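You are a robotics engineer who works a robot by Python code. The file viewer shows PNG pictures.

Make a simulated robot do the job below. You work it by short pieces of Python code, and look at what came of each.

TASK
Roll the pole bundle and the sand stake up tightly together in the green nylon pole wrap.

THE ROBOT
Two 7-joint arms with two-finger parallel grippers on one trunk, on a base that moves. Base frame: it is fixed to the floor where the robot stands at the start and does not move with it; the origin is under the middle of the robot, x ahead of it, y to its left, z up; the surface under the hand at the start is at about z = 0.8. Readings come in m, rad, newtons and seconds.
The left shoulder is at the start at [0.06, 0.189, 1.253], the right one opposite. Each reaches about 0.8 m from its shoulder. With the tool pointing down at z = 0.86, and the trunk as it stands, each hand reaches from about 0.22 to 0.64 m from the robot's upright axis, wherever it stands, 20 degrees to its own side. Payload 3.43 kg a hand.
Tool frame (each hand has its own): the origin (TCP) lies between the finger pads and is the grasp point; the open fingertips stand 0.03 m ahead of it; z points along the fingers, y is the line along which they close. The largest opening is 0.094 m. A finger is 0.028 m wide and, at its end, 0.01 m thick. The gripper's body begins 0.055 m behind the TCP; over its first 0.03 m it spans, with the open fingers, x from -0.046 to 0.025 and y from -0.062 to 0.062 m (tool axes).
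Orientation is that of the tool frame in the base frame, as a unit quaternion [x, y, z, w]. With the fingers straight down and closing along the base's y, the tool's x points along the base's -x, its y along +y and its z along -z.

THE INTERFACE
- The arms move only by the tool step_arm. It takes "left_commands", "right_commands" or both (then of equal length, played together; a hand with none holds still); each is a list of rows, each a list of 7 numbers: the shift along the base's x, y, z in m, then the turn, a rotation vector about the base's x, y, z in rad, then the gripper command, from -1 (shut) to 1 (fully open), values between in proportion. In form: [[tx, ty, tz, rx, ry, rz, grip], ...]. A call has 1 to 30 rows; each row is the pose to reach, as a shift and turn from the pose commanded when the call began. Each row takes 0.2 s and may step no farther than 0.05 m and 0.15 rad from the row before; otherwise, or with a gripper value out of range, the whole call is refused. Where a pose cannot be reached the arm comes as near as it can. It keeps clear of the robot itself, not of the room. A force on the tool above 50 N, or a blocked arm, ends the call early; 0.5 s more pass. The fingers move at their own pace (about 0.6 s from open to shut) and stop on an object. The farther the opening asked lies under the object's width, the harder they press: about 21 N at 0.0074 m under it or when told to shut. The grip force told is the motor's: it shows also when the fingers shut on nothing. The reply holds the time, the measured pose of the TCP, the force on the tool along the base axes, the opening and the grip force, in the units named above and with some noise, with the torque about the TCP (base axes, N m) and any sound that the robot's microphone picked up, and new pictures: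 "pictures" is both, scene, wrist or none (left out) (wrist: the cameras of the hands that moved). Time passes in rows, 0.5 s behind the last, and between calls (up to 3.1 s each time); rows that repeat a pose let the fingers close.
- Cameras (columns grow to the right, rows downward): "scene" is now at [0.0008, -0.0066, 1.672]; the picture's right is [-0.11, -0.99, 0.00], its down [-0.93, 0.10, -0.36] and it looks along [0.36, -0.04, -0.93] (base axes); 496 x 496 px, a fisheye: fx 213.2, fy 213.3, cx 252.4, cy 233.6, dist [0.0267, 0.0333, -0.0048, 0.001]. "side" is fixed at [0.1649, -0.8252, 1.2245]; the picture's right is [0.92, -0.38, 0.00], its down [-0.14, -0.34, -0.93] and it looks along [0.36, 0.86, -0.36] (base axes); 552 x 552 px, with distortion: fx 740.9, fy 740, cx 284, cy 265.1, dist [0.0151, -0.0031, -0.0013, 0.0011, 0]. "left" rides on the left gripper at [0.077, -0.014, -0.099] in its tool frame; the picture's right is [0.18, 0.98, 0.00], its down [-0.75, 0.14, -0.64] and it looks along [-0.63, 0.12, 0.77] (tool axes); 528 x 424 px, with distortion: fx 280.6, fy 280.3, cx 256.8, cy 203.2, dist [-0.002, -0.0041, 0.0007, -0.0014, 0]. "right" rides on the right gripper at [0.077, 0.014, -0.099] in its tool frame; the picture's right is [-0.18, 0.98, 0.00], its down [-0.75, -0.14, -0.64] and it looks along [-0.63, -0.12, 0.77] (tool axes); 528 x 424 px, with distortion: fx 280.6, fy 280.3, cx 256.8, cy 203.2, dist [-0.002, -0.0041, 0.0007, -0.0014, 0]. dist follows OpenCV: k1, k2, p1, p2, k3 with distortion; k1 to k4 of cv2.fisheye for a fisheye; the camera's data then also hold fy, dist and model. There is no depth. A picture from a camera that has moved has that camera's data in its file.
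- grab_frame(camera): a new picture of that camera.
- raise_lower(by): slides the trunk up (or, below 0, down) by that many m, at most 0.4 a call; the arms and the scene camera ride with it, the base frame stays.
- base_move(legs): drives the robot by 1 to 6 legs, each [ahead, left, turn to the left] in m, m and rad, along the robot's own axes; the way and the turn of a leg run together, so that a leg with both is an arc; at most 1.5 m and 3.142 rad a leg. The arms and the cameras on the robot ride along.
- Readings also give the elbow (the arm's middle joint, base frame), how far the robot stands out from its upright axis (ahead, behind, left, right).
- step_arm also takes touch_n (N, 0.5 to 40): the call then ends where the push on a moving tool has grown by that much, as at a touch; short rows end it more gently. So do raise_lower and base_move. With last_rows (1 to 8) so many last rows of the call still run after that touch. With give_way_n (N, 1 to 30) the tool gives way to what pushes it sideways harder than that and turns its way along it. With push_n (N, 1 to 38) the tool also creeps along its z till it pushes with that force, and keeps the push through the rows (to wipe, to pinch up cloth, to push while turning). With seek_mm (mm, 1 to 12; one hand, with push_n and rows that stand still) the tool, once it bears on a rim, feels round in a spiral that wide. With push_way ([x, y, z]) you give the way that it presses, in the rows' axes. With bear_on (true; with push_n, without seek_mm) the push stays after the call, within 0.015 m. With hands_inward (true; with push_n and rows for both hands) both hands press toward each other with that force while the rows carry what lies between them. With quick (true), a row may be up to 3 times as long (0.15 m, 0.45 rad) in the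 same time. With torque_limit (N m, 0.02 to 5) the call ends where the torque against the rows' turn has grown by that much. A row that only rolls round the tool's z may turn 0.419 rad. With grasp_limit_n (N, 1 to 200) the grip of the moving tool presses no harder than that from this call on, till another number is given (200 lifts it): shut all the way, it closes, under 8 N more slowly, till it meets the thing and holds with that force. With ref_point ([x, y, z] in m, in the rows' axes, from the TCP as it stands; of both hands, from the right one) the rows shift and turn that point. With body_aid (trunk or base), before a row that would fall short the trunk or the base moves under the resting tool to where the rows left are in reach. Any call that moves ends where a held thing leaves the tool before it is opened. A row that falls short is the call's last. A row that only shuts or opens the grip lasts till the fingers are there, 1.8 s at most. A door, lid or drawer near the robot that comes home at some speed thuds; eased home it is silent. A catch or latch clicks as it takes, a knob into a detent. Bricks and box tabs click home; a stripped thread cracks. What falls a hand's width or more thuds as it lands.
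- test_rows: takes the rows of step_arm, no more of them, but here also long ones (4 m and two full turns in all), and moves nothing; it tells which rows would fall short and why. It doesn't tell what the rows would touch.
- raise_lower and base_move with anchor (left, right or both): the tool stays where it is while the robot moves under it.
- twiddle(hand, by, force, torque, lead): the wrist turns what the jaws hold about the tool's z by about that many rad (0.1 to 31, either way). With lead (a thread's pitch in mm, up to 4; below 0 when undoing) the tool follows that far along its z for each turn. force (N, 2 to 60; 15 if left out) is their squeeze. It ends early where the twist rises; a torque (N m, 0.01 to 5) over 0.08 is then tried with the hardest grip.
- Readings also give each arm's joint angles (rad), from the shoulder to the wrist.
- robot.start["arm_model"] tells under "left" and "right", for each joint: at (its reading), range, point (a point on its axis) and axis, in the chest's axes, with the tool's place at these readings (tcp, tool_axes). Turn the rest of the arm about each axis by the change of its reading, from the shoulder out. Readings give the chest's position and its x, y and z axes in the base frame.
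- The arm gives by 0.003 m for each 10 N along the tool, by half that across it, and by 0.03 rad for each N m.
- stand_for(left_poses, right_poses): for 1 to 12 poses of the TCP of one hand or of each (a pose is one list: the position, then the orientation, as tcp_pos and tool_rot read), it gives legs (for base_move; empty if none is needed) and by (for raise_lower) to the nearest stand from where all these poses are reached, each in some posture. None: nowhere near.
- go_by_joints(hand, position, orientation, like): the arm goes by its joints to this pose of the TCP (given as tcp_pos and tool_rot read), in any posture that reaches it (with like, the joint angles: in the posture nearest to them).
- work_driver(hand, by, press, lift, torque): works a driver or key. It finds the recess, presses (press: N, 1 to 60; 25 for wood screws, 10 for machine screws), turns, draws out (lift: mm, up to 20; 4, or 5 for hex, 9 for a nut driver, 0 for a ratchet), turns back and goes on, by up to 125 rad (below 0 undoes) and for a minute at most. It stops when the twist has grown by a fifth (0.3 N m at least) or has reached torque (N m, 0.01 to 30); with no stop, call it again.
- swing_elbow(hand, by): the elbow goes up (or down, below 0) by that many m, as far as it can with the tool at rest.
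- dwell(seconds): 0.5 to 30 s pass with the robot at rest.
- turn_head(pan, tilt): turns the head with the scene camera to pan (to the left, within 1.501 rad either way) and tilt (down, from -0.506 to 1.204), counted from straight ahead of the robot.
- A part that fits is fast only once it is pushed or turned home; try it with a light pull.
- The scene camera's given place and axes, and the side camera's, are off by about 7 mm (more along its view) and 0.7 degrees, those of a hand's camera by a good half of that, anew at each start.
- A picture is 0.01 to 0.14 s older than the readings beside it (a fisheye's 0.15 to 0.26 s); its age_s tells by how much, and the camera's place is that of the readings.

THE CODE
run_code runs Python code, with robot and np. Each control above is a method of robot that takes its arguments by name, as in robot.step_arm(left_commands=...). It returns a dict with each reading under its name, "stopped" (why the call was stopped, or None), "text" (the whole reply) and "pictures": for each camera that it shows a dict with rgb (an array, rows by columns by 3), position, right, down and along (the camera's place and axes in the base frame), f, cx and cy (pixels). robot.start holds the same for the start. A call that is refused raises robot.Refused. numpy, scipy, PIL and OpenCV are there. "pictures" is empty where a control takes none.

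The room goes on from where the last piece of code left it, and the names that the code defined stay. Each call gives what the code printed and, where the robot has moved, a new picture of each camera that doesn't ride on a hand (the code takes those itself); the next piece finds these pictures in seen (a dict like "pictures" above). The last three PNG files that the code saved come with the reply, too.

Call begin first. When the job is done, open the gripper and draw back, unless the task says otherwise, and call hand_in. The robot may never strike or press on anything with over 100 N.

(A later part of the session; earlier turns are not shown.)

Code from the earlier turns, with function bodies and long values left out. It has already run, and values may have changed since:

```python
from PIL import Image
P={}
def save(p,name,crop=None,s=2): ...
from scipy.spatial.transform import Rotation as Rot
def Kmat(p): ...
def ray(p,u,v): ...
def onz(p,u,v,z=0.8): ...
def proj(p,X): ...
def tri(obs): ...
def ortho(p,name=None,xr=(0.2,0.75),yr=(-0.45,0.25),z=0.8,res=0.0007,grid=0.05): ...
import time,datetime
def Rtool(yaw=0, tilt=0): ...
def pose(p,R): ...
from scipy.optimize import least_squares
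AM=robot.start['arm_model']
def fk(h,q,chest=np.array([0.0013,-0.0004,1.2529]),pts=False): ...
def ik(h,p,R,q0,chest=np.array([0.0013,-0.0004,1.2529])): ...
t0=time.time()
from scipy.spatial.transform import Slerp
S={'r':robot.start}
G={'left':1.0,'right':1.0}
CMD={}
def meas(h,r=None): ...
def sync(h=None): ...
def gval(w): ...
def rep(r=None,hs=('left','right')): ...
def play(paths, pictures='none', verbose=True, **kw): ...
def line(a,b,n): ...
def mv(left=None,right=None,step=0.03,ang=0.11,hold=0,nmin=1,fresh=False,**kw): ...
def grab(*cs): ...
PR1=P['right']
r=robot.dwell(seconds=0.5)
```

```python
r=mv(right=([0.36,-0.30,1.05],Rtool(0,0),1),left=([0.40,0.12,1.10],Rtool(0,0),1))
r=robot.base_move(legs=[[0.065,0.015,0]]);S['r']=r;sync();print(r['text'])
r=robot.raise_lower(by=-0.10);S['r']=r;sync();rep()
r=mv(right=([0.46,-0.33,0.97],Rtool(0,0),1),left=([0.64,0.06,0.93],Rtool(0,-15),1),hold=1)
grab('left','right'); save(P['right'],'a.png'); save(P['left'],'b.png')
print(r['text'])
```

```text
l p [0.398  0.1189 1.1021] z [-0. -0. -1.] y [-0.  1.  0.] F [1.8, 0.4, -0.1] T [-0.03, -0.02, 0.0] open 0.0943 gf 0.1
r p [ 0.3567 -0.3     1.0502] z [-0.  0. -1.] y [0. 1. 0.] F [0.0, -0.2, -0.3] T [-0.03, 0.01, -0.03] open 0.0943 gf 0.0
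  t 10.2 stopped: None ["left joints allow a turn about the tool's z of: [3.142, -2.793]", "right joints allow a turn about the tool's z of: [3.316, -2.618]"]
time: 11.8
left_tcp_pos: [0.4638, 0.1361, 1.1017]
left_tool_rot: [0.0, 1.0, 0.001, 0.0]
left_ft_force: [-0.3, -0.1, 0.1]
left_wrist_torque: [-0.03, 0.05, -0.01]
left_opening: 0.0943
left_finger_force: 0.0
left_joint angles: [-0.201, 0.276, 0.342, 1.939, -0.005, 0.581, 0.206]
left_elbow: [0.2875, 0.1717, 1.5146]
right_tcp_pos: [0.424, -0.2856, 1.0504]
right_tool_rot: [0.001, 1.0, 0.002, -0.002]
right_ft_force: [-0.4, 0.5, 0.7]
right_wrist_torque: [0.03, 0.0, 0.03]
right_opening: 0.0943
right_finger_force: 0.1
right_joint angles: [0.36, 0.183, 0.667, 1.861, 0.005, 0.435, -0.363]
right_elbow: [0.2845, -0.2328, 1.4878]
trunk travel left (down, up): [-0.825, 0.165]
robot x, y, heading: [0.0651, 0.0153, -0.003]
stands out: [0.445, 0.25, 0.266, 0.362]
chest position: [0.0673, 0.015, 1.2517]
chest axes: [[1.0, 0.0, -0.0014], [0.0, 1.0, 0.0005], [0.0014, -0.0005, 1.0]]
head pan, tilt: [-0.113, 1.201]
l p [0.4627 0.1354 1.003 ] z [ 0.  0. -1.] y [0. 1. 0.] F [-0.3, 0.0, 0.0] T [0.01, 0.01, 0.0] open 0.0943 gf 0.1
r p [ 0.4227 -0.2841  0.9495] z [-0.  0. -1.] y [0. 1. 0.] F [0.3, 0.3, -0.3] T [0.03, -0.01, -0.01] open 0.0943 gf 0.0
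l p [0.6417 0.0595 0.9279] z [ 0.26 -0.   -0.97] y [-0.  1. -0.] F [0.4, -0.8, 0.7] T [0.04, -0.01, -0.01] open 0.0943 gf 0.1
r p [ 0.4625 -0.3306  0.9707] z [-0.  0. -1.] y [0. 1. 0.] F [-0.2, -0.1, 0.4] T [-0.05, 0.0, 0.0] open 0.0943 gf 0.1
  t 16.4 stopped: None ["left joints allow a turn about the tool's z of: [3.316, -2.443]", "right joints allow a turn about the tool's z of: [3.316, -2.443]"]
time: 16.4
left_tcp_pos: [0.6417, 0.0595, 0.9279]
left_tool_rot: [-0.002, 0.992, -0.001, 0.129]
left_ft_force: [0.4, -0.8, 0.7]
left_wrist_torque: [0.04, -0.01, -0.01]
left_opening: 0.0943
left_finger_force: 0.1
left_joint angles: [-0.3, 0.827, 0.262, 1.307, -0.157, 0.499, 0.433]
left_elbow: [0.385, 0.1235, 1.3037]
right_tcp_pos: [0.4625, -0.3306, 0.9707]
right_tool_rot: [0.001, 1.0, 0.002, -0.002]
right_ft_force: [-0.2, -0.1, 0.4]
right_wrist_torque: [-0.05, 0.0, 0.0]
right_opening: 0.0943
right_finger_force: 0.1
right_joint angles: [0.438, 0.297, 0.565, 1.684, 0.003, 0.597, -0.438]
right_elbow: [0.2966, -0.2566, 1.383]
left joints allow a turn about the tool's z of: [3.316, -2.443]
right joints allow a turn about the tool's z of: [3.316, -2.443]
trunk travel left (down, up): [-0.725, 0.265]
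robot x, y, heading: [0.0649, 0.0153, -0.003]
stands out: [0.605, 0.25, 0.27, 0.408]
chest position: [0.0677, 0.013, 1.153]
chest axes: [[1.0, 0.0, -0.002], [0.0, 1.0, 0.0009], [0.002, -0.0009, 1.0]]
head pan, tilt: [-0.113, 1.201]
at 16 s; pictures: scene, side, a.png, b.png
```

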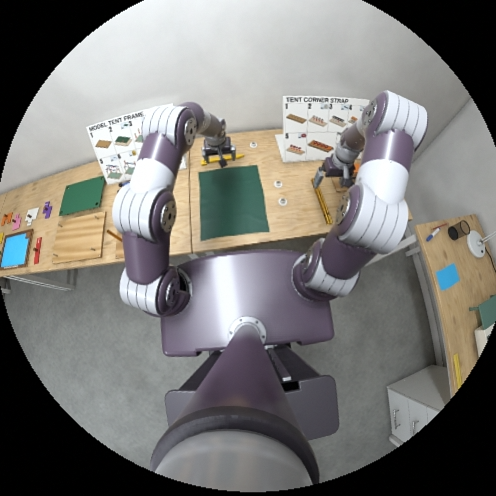

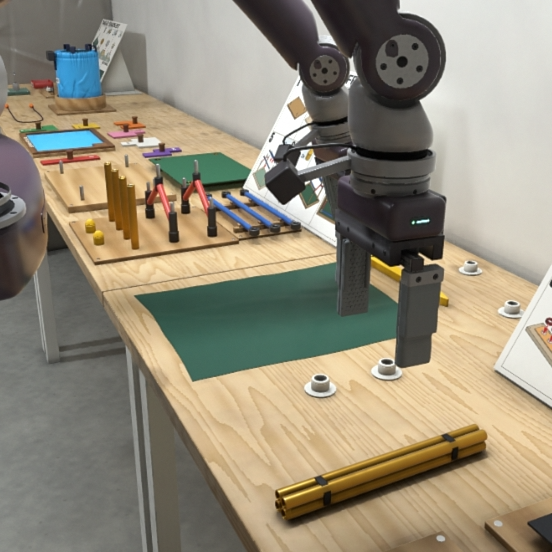

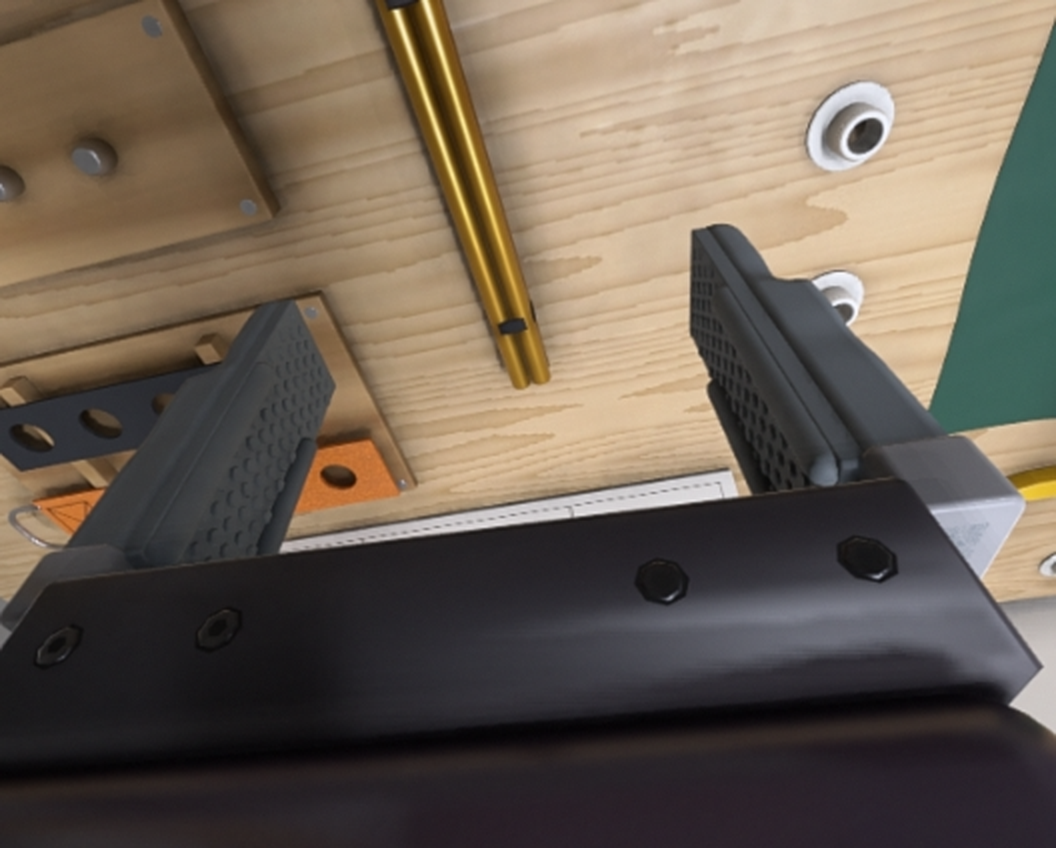

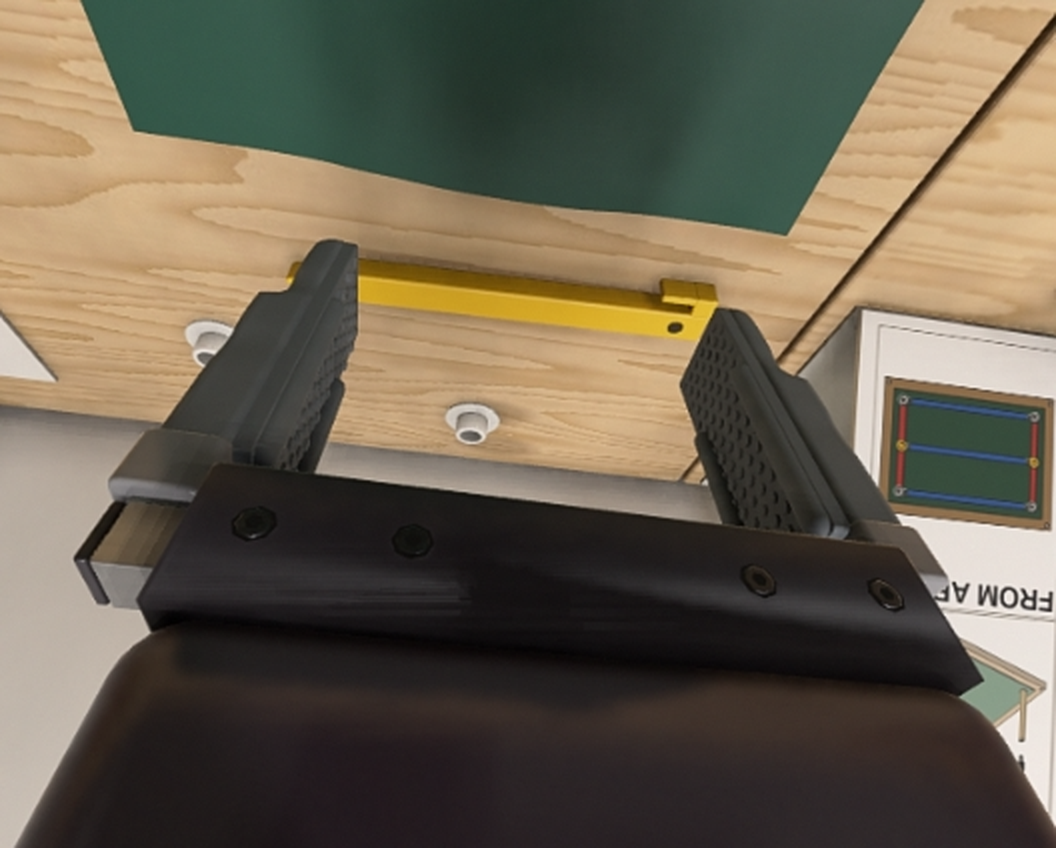

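```python
PR2=P['right'];PL2=P['left']
r=mv(right=([0.40,-0.33,0.97],Rtool(0,0),1),left=([0.68,0.06,0.97],Rtool(0,-15),1),hold=1)
grab('left','right','side');PR3=P['right'];PL3=P['left']
a=ortho(PL3,None,xr=(0.62,0.80),yr=(-0.13,0.22),z=0.80,res=0.0003,grid=0.02)
b=ortho(PL3,None,xr=(0.66,0.80),yr=(-0.13,0.22),z=0.81,res=0.0003,grid=0.02)
Image.fromarray(np.vstack([a,b])).save('a.png')
a=ortho(PR3,None,xr=(0.33,0.62),yr=(-0.38,-0.28),z=0.818,res=0.0003,grid=0.02)
b=ortho(PR2,None,xr=(0.33,0.62),yr=(-0.38,-0.28),z=0.818,res=0.0003,grid=0.02)
c=ortho(PR1,None,xr=(0.33,0.62),yr=(-0.38,-0.28),z=0.818,res=0.0003,grid=0.02)
Image.fromarray(np.hstack([a,b,c])).save('b.png'); save(PL3,'c.png',(120,40,400,180),4)
```

```text
l p [0.6821 0.0596 0.9688] z [ 0.26 -0.   -0.97] y [-0.  1. -0.] F [-0.7, 0.3, 1.8] T [-0.04, 0.01, 0.02] open 0.0943 gf 0.0
r p [ 0.402  -0.3294  0.9699] z [-0. -0. -1.] y [ 0.  1. -0.] F [-0.4, 0.2, -0.4] T [-0.04, 0.01, -0.03] open 0.0943 gf 0.1
  t 17.5 stopped: None ["left joints allow a turn about the tool's z of: [3.316, -2.618]", "right joints allow a turn about the tool's z of: [3.491, -2.443]"]
at 18 s; pictures: scene, side, a.png, b.png, c.png
```

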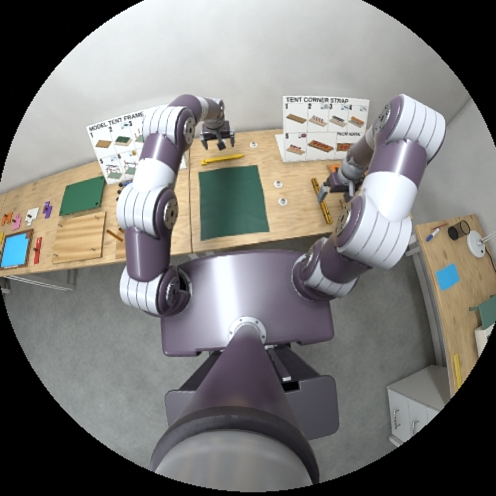

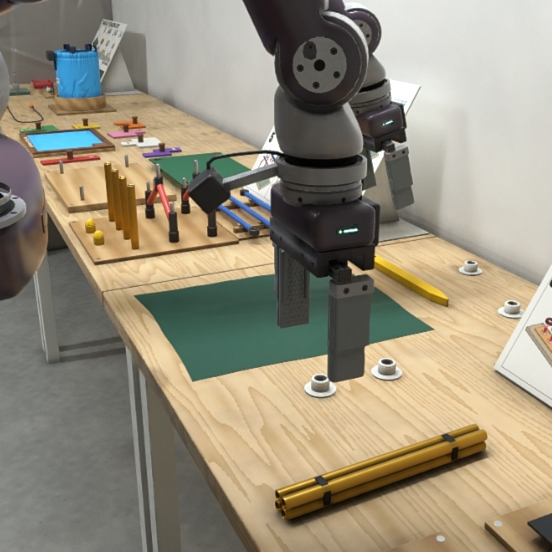

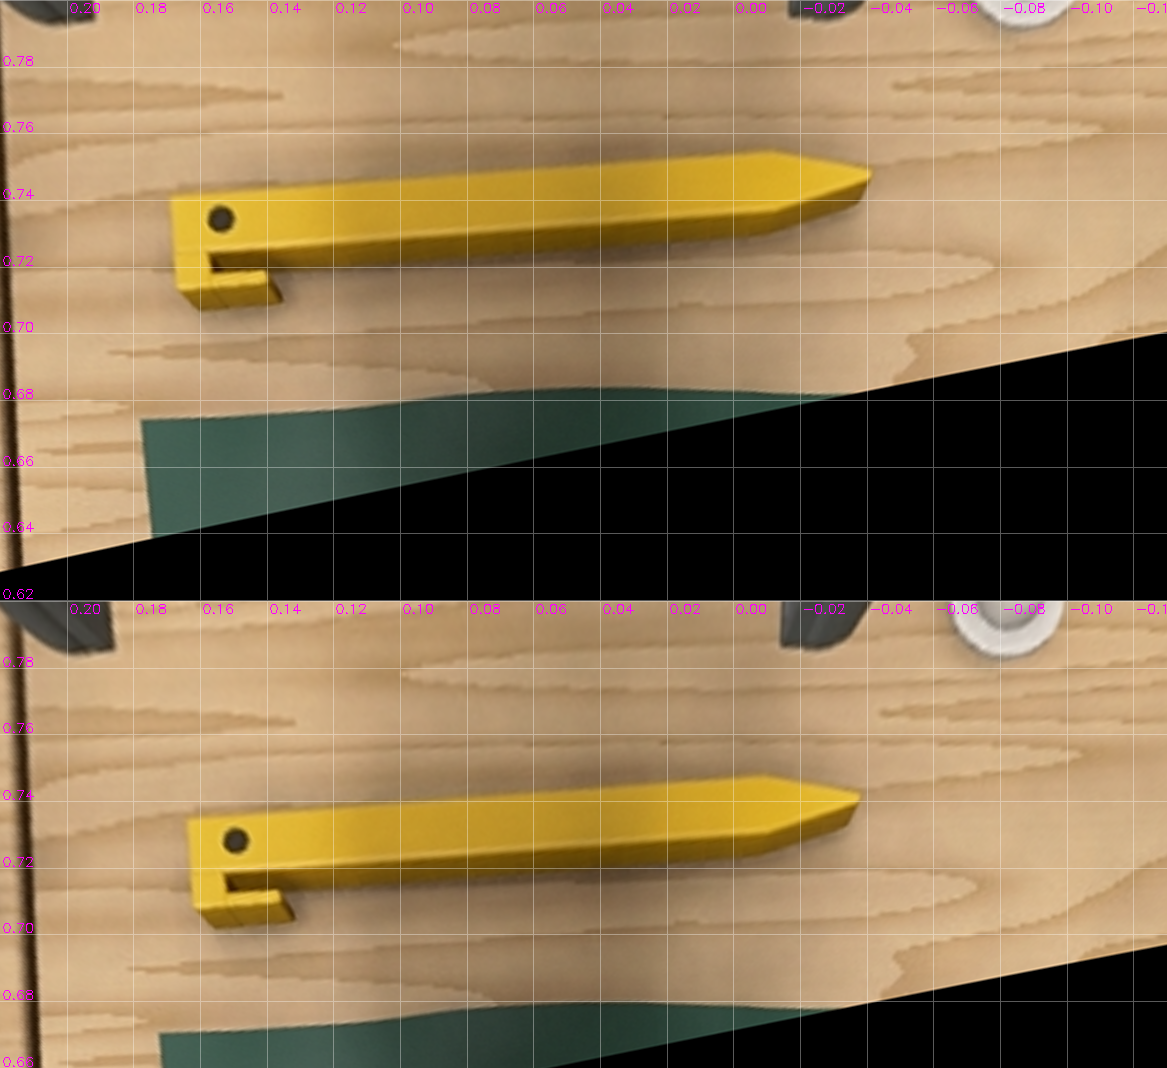

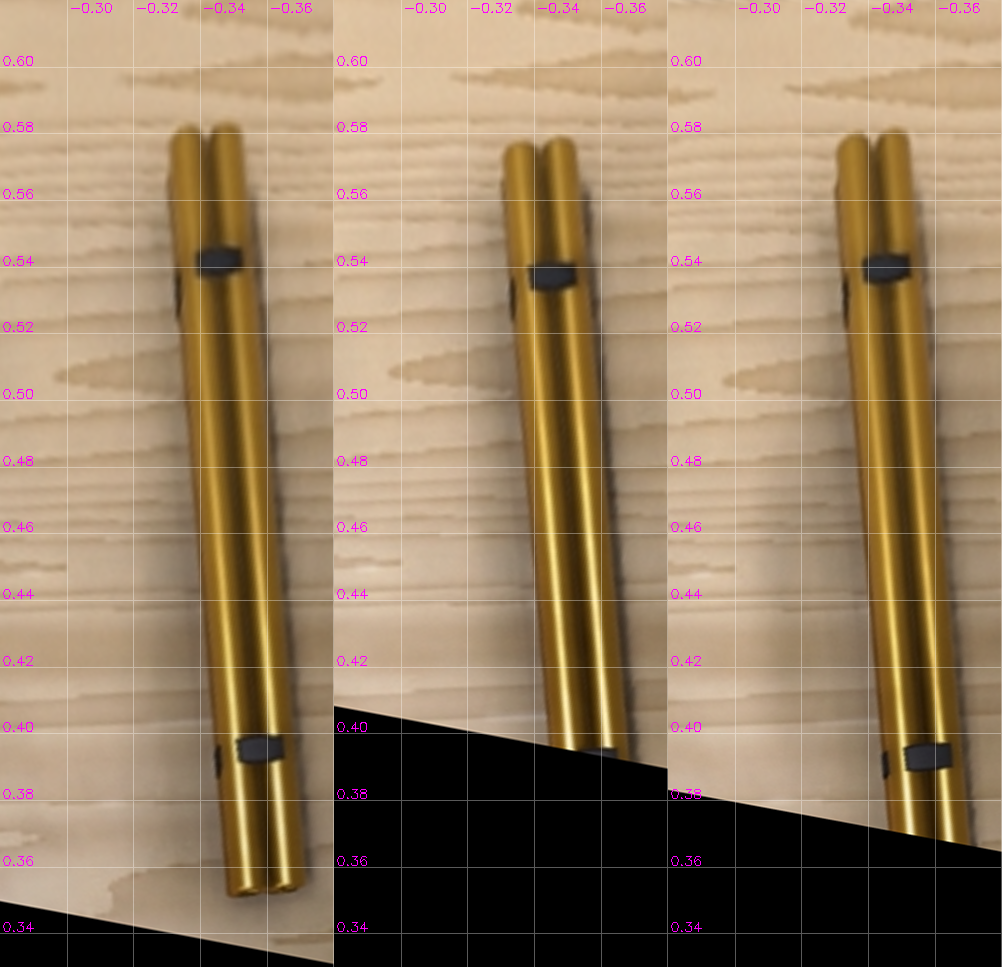

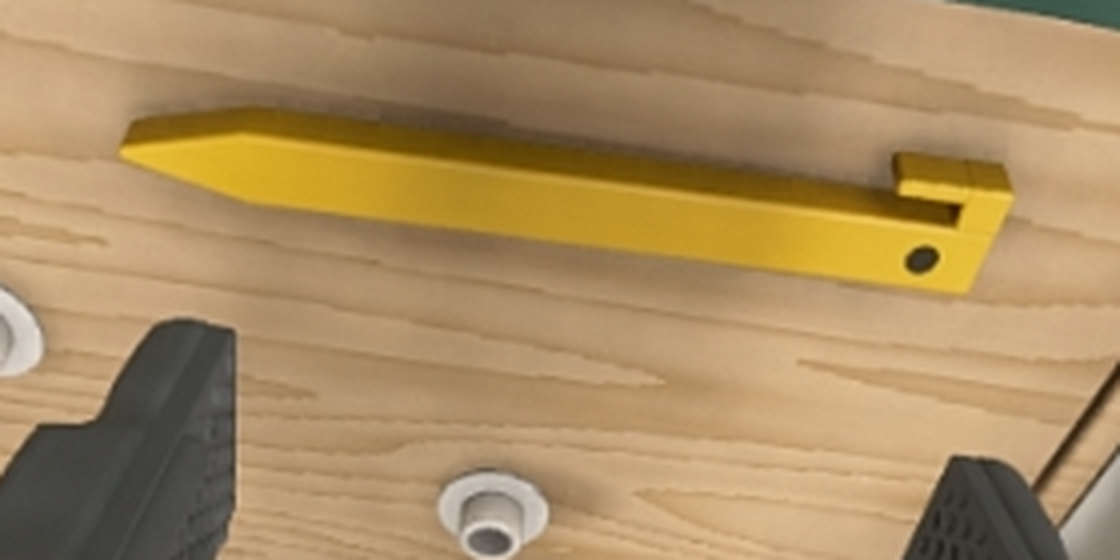

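```python
r=mv(right=([0.466,-0.350,0.90],Rtool(4.4,0),gval(0.055)),left=([0.44,0.05,1.12],Rtool(0,8),1),hold=1)
grab('left','right');PL4=P['left']
ortho(PL4,'a.png',xr=(0.28,0.78),yr=(-0.18,0.24),z=0.80,res=0.0005,grid=0.02)
r=mv(right=([0.466,-0.350,0.86],None,None),hold=1,step=0.015)
grab('right');save(P['right'],'b.png')
```

```text
l p [0.4953 0.0522 1.0839] z [-0.04  0.   -1.  ] y [0. 1. 0.] F [-0.6, -0.4, 0.5] T [-0.04, -0.02, 0.03] open 0.0943 gf 0.0
r p [ 0.4544 -0.3473  0.9135] z [ 0.  0. -1.] y [-0.06  1.    0.  ] F [0.8, 0.5, -0.4] T [0.0, 0.0, 0.02] open 0.0629 gf 0.0
  t 19.8 stopped: None ['left hand out of reach, approached as far as the arm can: row 8 (row 8: joint 6 at its end (1 is at the shoulder); short by 0.01 m and 0.017 rad)', "left joints allow a turn about the tool's z of: [3.316, -2.618]", "right joints allow a turn about the tool's z of: [3.491, -2.443]"]
r p [ 0.4544 -0.3475  0.8731] z [-0.  0. -1.] y [-0.06  1.    0.  ] F [-0.3, -0.5, -0.8] T [0.02, 0.02, -0.03] open 0.055 gf 0.1
  t 20.8 stopped: None ["right joints allow a turn about the tool's z of: [3.491, -2.443]"]
at 21 s; pictures: scene, side, a.png, b.png
```

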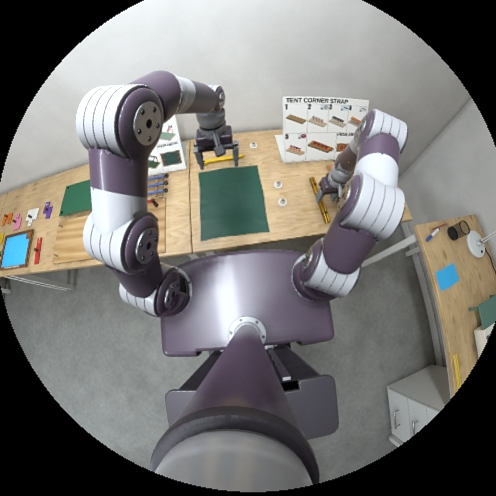

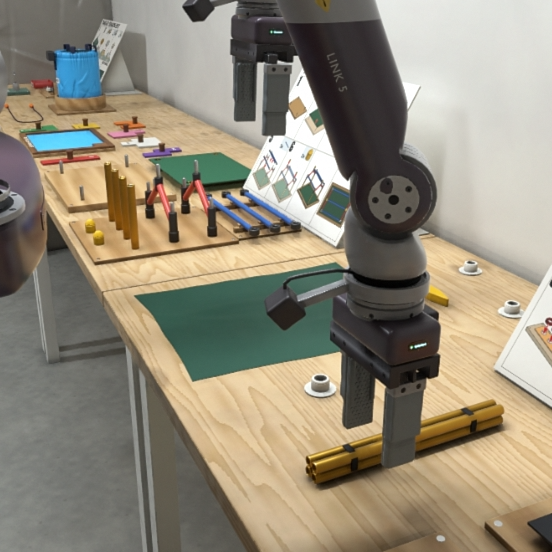

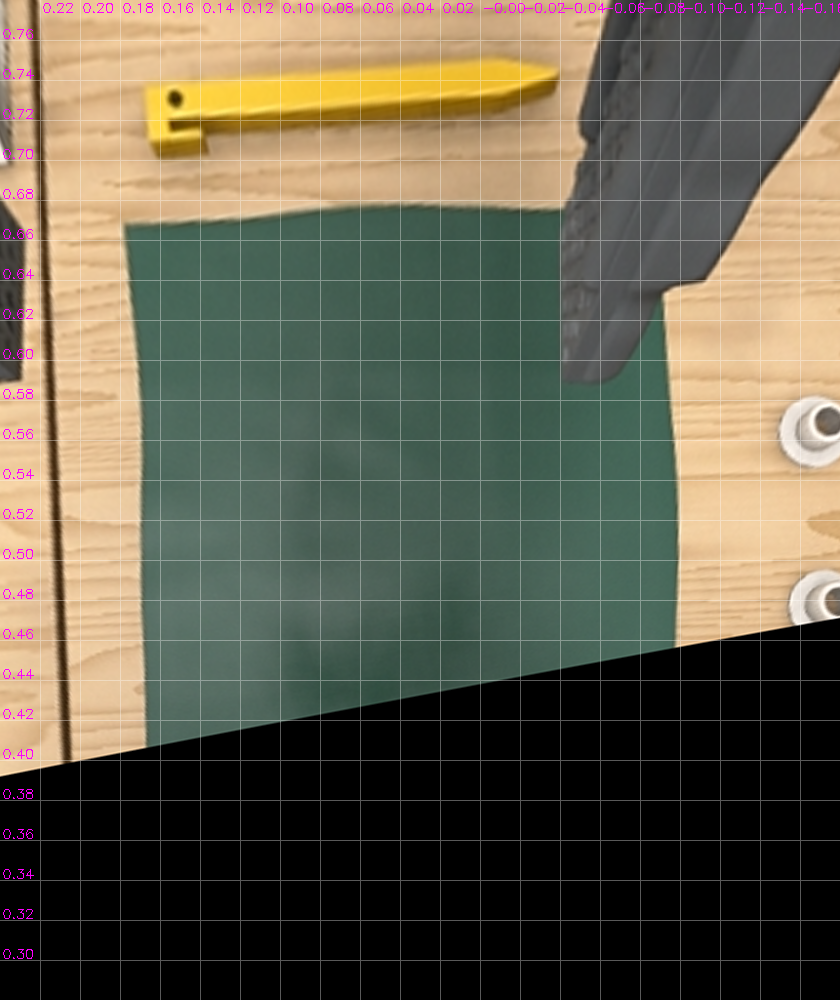

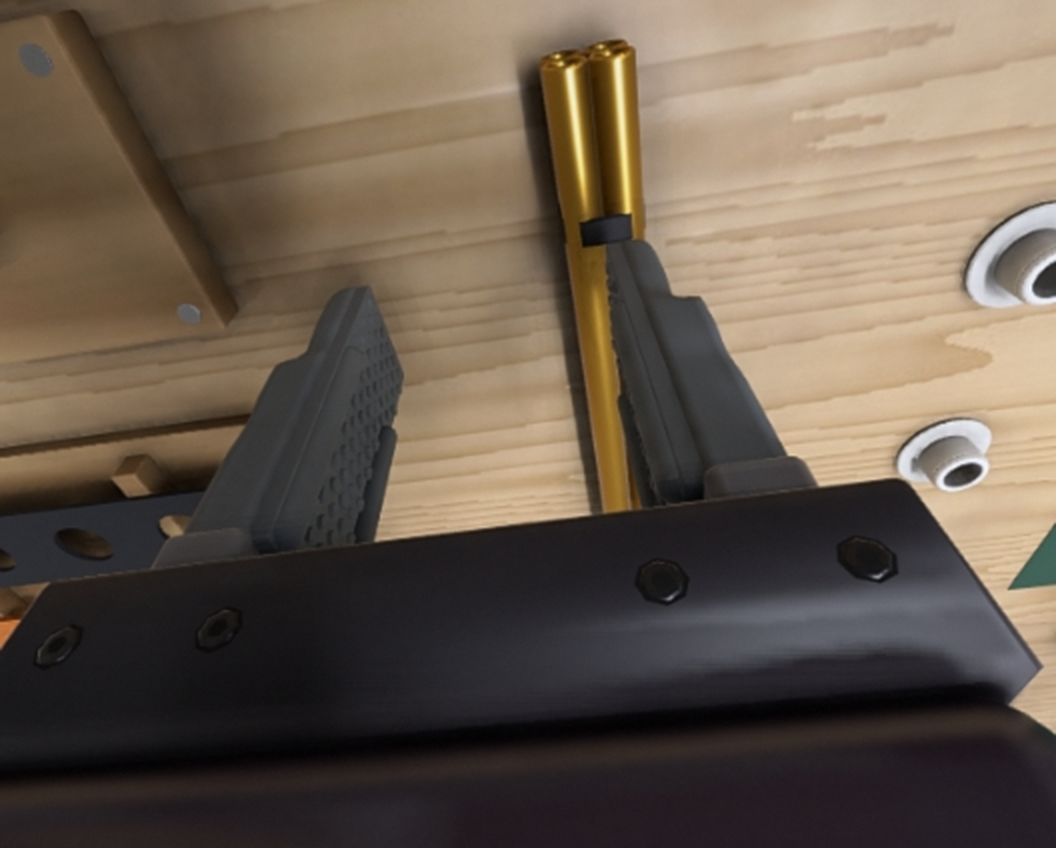

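```python
_play=play
def play(paths,pictures='none',verbose=True,**kw):
    n=len(next(iter(paths.values()))); i=0; S['ok']=True
    while i<n:
        a={}
        for h,L in paths.items():
            p0,R0=CMD[h]
            a[h+'_commands']=[[*map(float,np.array(p)-p0),*map(float,(R*R0.inv()).as_rotvec()),float(g)] for p,R,g in L[i:i+30]]
        r=robot.step_arm(**a,pictures=pictures if i+30>=n else 'none',**kw); S['r']=r
        for h,L in paths.items():
            p,R,g=L[min(i+30,n)-1]; CMD[h]=(np.array(p,float),R); G[h]=g
        short='out of reach' in r['text'] or 'short' in r['text']
        off=max(np.linalg.norm(meas(h)[0]-CMD[h][0]) for h in paths)
        if r.get('stopped') or short or 'push_n' in kw or off>0.008:
            for h in paths: sync(h)
            if r.get('stopped') or short or (off>0.008 and 'push_n' not in kw):
                S['ok']=False; print('!! ended early/off',round(off,4)); break
        i+=30
    for c,p in r['pictures'].items(): P[c]=p
    if verbose or not S['ok']: rep(r,paths.keys())
    return r
def rep(r=None,hs=('left','right')):
    r=r or S['r']
    for h in hs:
        p,R=meas(h,r); z=R.apply([0,0,1]); y=R.apply([0,1,0])
        print(h[0],'p',p,'tilt %.1f'%np.degrees(np.arctan2(-z[0],-z[2])),'zy %.2f'%z[1],'y',y.round(2),'F',r[h+'_ft_force'],'T',r[h+'_wrist_torque'],'open',r[h+'_opening'],'gf',r[h+'_finger_force'])
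    ex=[l for l in r['text'].split('\n') if not any(l.startswith(k) for k in('left_','right_','time','trunk tr','robot x','stands','chest','head','left joints allow','right joints allow'))]
    if ex: print('  t',r['time'],ex)
r=robot.dwell(seconds=1);S['r']=r;sync()
r=mv(right=([0.43,-0.32,0.96],Rtool(0,0),1),hold=1)
grab('right','side');PR4=P['right']
a=ortho(PR4,None,xr=(0.33,0.66),yr=(-0.39,-0.25),z=0.818,res=0.00035,grid=0.02)
b=ortho(P['side'],None,xr=(0.33,0.66),yr=(-0.39,-0.25),z=0.818,res=0.00035,grid=0.02)
Image.fromarray(np.hstack([a,b])).save('b.png')
```

```text
r p [ 0.4292 -0.3188  0.9598] tilt 0.1 zy -0.01 y [-0.    1.   -0.01] F [0.2, 0.1, 0.5] T [0.02, 0.03, -0.02] open 0.094 gf 0.0
at 23 s; pictures: scene, side, b.png
```

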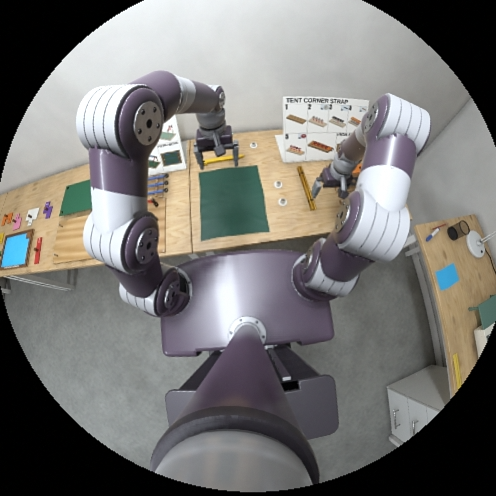

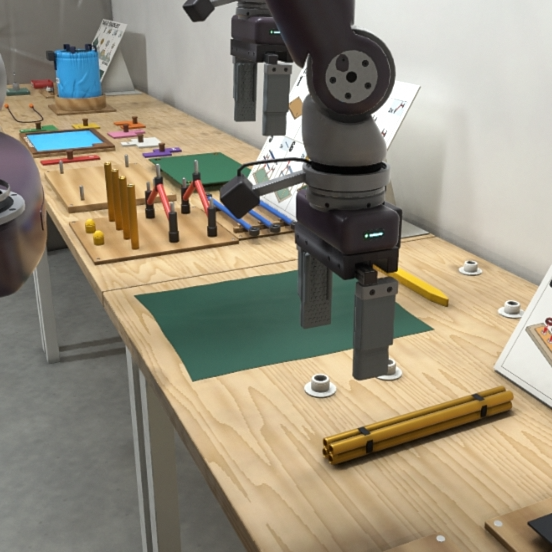

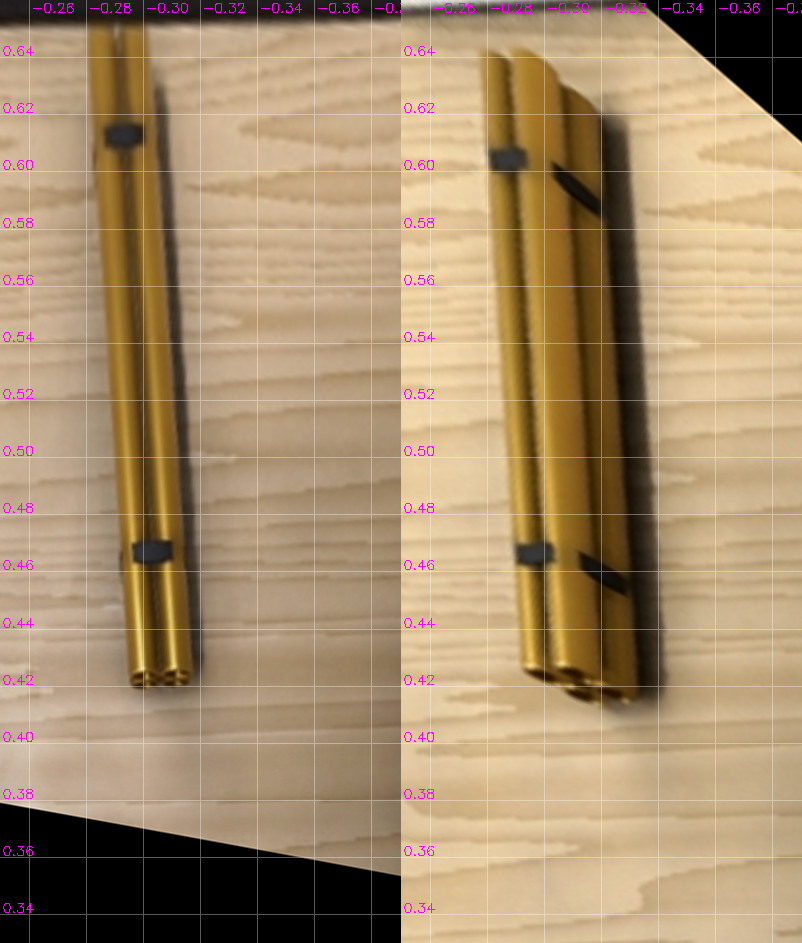

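```python
r=robot.dwell(seconds=2);S['r']=r
grab('right','side')
a=ortho(PR4,None,xr=(0.38,0.68),yr=(-0.36,-0.24),z=0.818,res=0.00035,grid=0.02)
b=ortho(P['right'],None,xr=(0.38,0.68),yr=(-0.36,-0.24),z=0.818,res=0.00035,grid=0.02)
Image.fromarray(np.hstack([a,b])).save('b.png')
```

```text
at 25 s; pictures: scene, side, b.png
```

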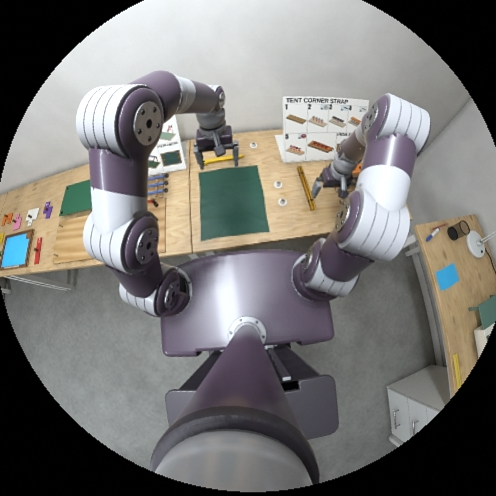

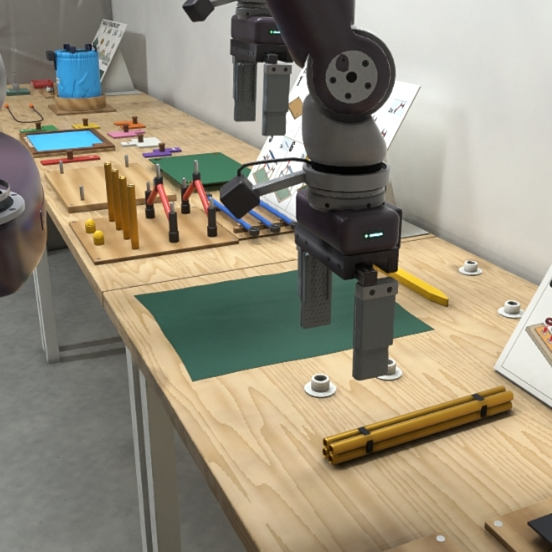

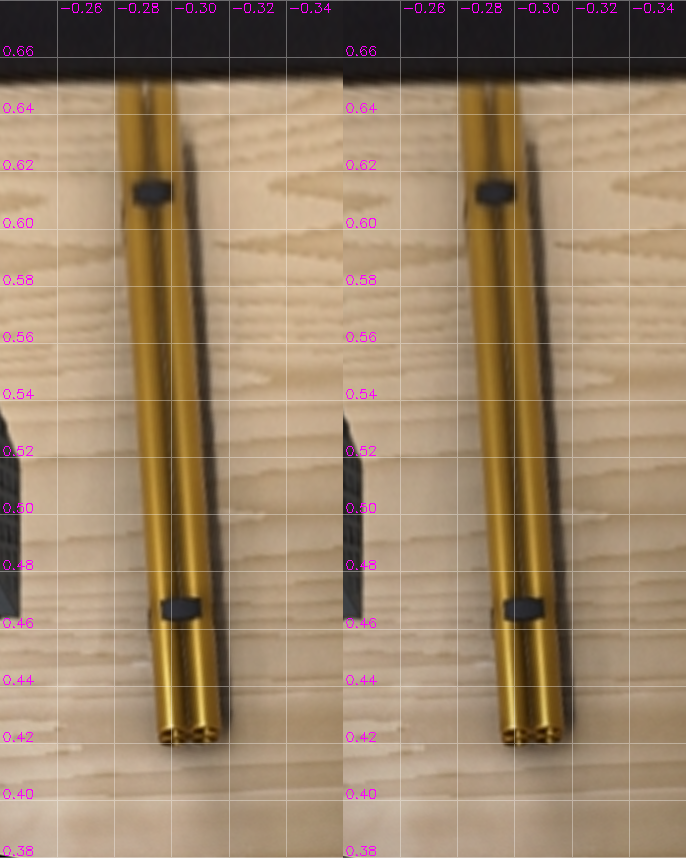

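```python
r=mv(left=([0.50,0.22,1.06],Rtool(0,-10),1))
r=mv(right=([0.533,-0.298,0.90],Rtool(3.9,0),gval(0.06)),hold=1)
r=mv(right=([0.533,-0.298,0.862],None,None),hold=1,step=0.015)
grab('right');save(P['right'],'b.png')
```

```text
l p [0.5006 0.2202 1.0588] tilt -9.9 zy -0.00 y [0. 1. 0.] F [-1.0, 0.2, 0.3] T [-0.03, 0.01, -0.02] open 0.0943 gf 0.1
r p [ 0.5338 -0.2985  0.9   ] tilt -0.2 zy -0.01 y [-0.07  1.   -0.01] F [-0.3, 0.2, -0.1] T [-0.02, -0.03, 0.02] open 0.0601 gf 0.0
r p [ 0.5332 -0.2981  0.8618] tilt -0.1 zy -0.01 y [-0.07  1.   -0.01] F [-0.1, -0.4, 0.2] T [-0.02, 0.01, 0.0] open 0.0601 gf 0.0
at 31 s; pictures: scene, side, b.png
```

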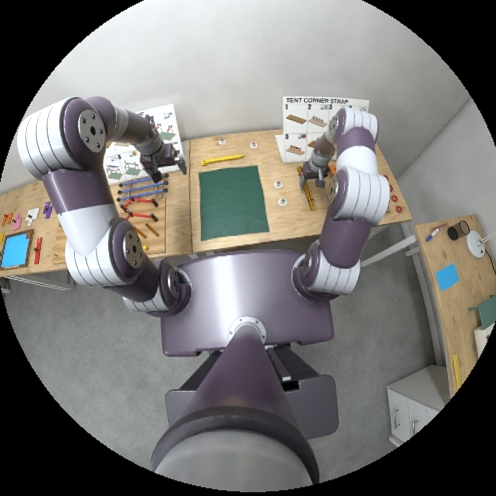

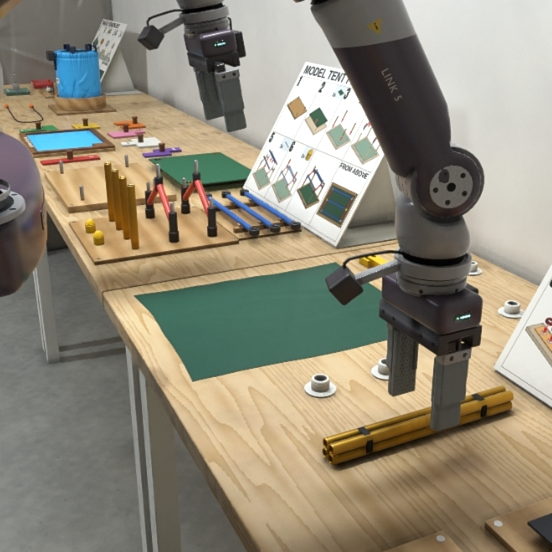

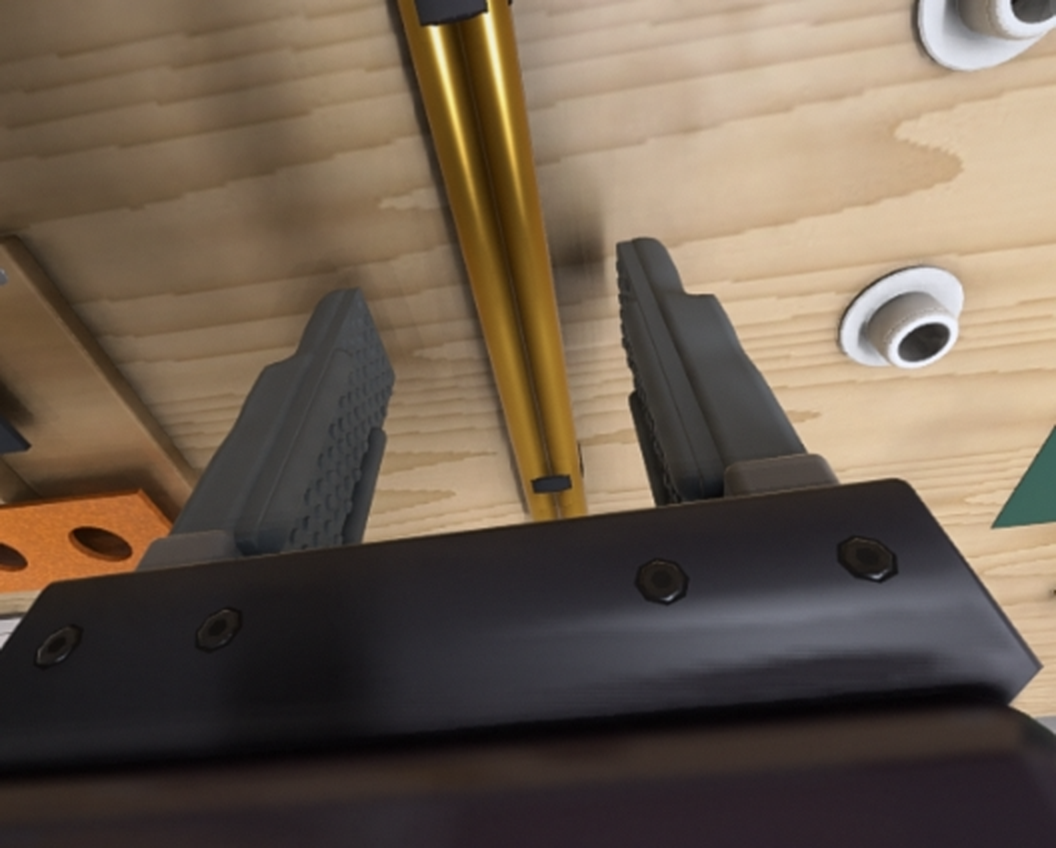

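```python
r=mv(right=([0.533,-0.2972,0.8325],None,None),step=0.01,touch_n=5)
r=mv(right=(None,None,-1),nmin=3,hold=3,grasp_limit_n=15)
r=mv(right=([0.533,-0.2972,0.90],None,None),step=0.02)
r=robot.dwell(seconds=1.5);S['r']=r;rep(r,['right'])
r=mv(right=([0.53,-0.12,0.92],Rtool(50,0),None),step=0.025,ang=0.1)
r=mv(right=([0.582,0.035,0.89],Rtool(91.7,0),None),step=0.025,ang=0.1,hold=1)
grab('right','side','left');save(P['right'],'b.png');ortho(P['right'],'a.png',xr=(0.3,0.78),yr=(-0.18,0.24),z=0.80,res=0.0005,grid=0.02)
```

```text
r p [ 0.5334 -0.2966  0.8323] tilt -0.1 zy -0.01 y [-0.07  1.   -0.01] F [0.0, 0.0, 0.0] T [0.0, -0.02, 0.01] open 0.0601 gf 0.0
r p [ 0.533  -0.2967  0.8323] tilt -0.0 zy -0.01 y [-0.07  1.   -0.01] F [-0.8, 0.0, 0.1] T [0.02, -0.04, -0.02] open 0.0232 gf 12.9
r p [ 0.5333 -0.2968  0.9003] tilt 0.1 zy -0.01 y [-0.07  1.   -0.01] F [-0.2, -0.1, -1.5] T [0.0, 0.01, -0.01] open 0.0232 gf 12.5
r p [ 0.5336 -0.2968  0.9   ] tilt 0.1 zy -0.01 y [-0.07  1.   -0.01] F [0.0, -0.3, -1.1] T [0.04, 0.02, 0.04] open 0.0232 gf 12.6
r p [ 0.5305 -0.1206  0.9216] tilt -0.3 zy -0.00 y [-0.77  0.64 -0.  ] F [-0.6, -0.4, -0.9] T [0.04, 0.0, 0.0] open 0.0232 gf 12.3
r p [0.5819 0.0354 0.8903] tilt -0.0 zy -0.00 y [-1.   -0.03  0.  ] F [-0.2, -0.2, -1.1] T [0.03, -0.01, 0.01] open 0.0232 gf 12.8
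at 42 s; pictures: scene, side, b.png, a.png
```

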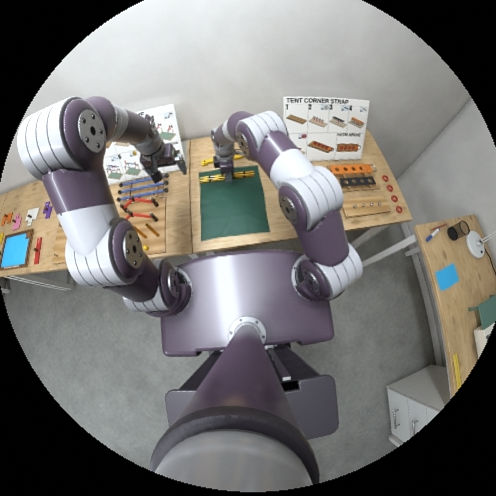

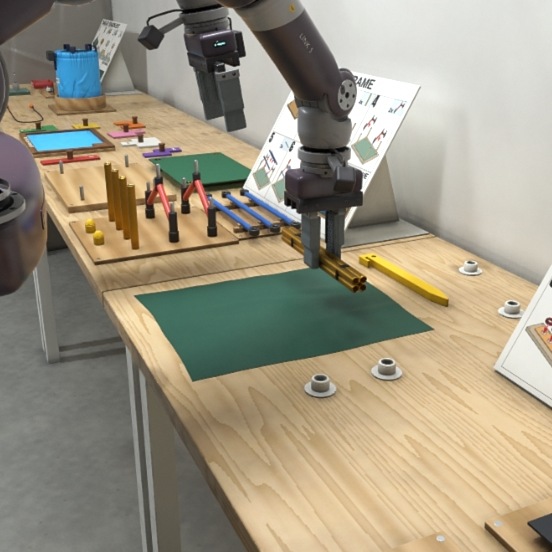

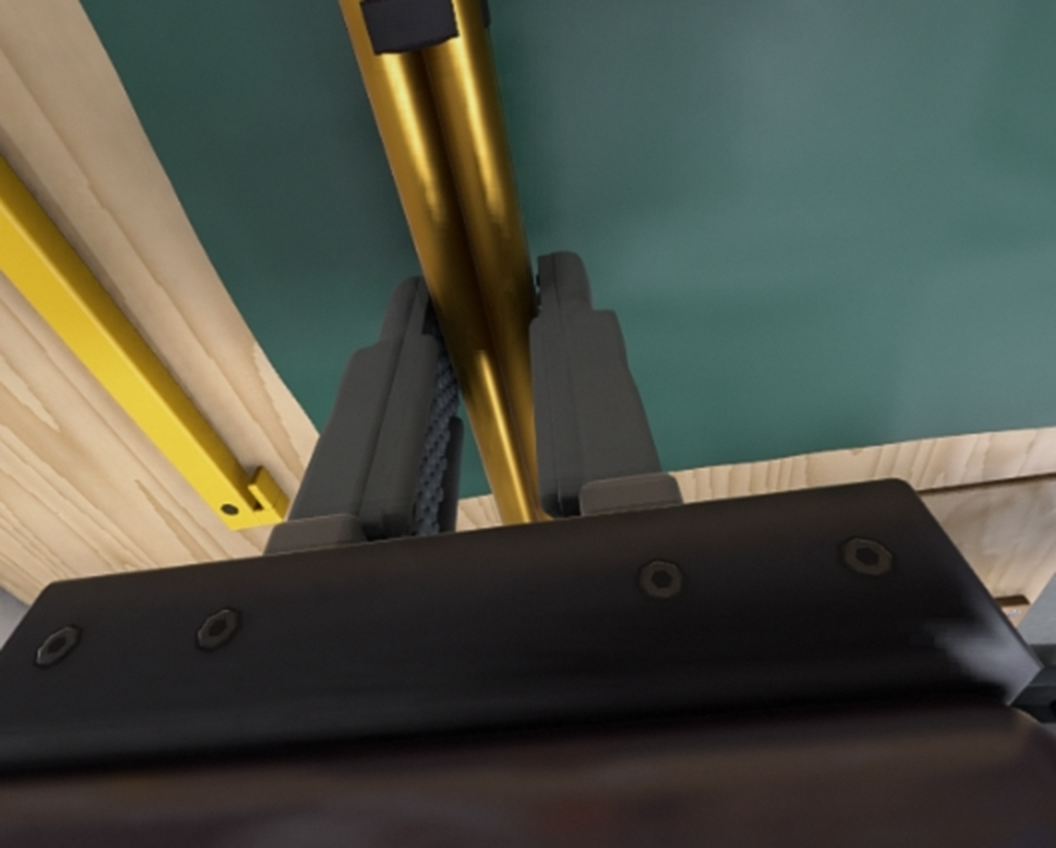

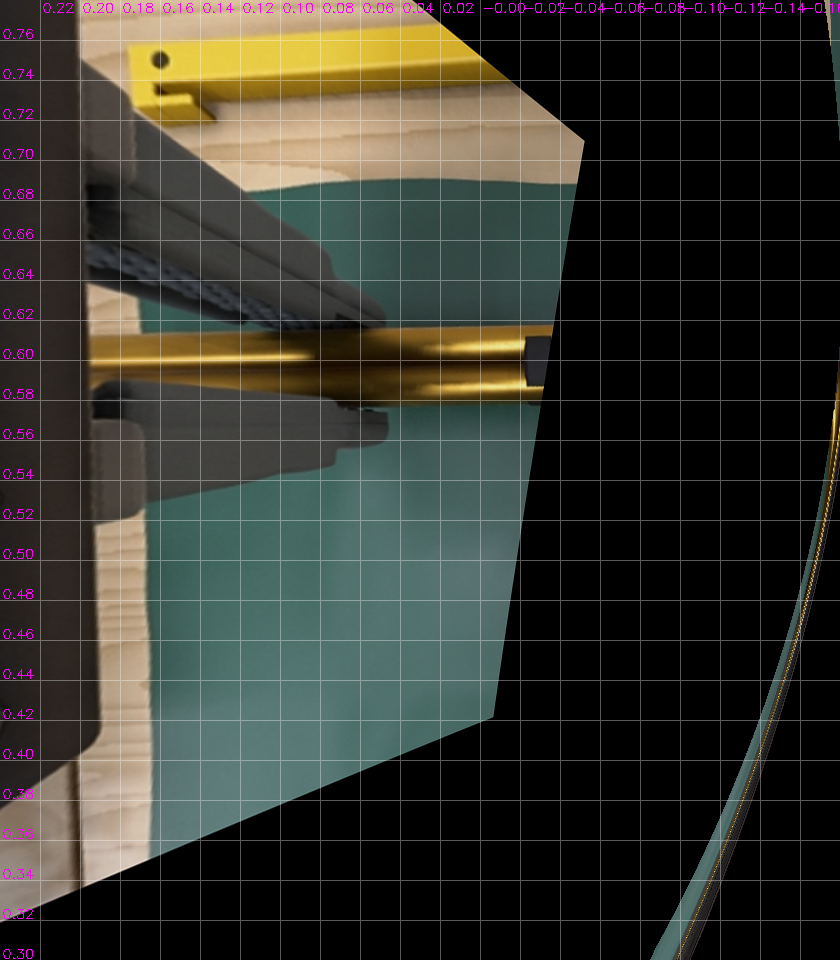

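```python
PR5=P['right'];PL5=P['left']
r=mv(right=([0.583,0.037,0.845],None,None),step=0.015)
r=mv(right=([0.583,0.037,0.829],None,None),step=0.002,touch_n=2.5)
r=mv(right=(None,None,gval(0.05)),nmin=4,hold=1)
r=mv(right=([0.583,0.037,0.90],None,None),step=0.02)
r=mv(right=([0.55,-0.06,0.97],None,1),step=0.025,hold=1)
grab('right','side');PR6=P['right'];save(P['side'],'b.png',(130,220,480,400),3);ortho(P['right'],'a.png',xr=(0.3,0.78),yr=(-0.18,0.24),z=0.80,res=0.0005,grid=0.02)
```

```text
r p [0.583  0.0375 0.8454] tilt -0.0 zy -0.00 y [-1.   -0.03  0.  ] F [0.3, -0.4, -0.3] T [0.01, -0.01, 0.0] open 0.0232 gf 12.7
!! ended early/off 0.0045
r p [0.5829 0.0379 0.8334] tilt -0.0 zy -0.00 y [-1.   -0.03  0.  ] F [0.8, -0.2, 0.8] T [0.0, 0.02, 0.01] open 0.0232 gf 12.3
  t 45.6 ["stopped in row 9 (right hand): the force on the tool changed by as much as was asked; the commanded pose now lies on the row's line, as far along as the tool got"]
r p [0.5834 0.038  0.8335] tilt -0.6 zy 0.00 y [-1.   -0.03 -0.01] F [-0.5, -1.4, -0.5] T [0.01, -0.02, -0.01] open 0.0499 gf 0.1
r p [0.5825 0.0387 0.9003] tilt -0.6 zy 0.01 y [-1.   -0.03 -0.01] F [0.5, 0.7, 0.1] T [-0.02, 0.0, 0.0] open 0.0499 gf 0.1
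r p [ 0.5499 -0.0599  0.9683] tilt -0.1 zy 0.00 y [-1.   -0.03 -0.  ] F [0.3, 1.0, -0.3] T [0.01, 0.03, 0.0] open 0.0939 gf 0.0
at 50 s; pictures: scene, side, b.png, a.png
```

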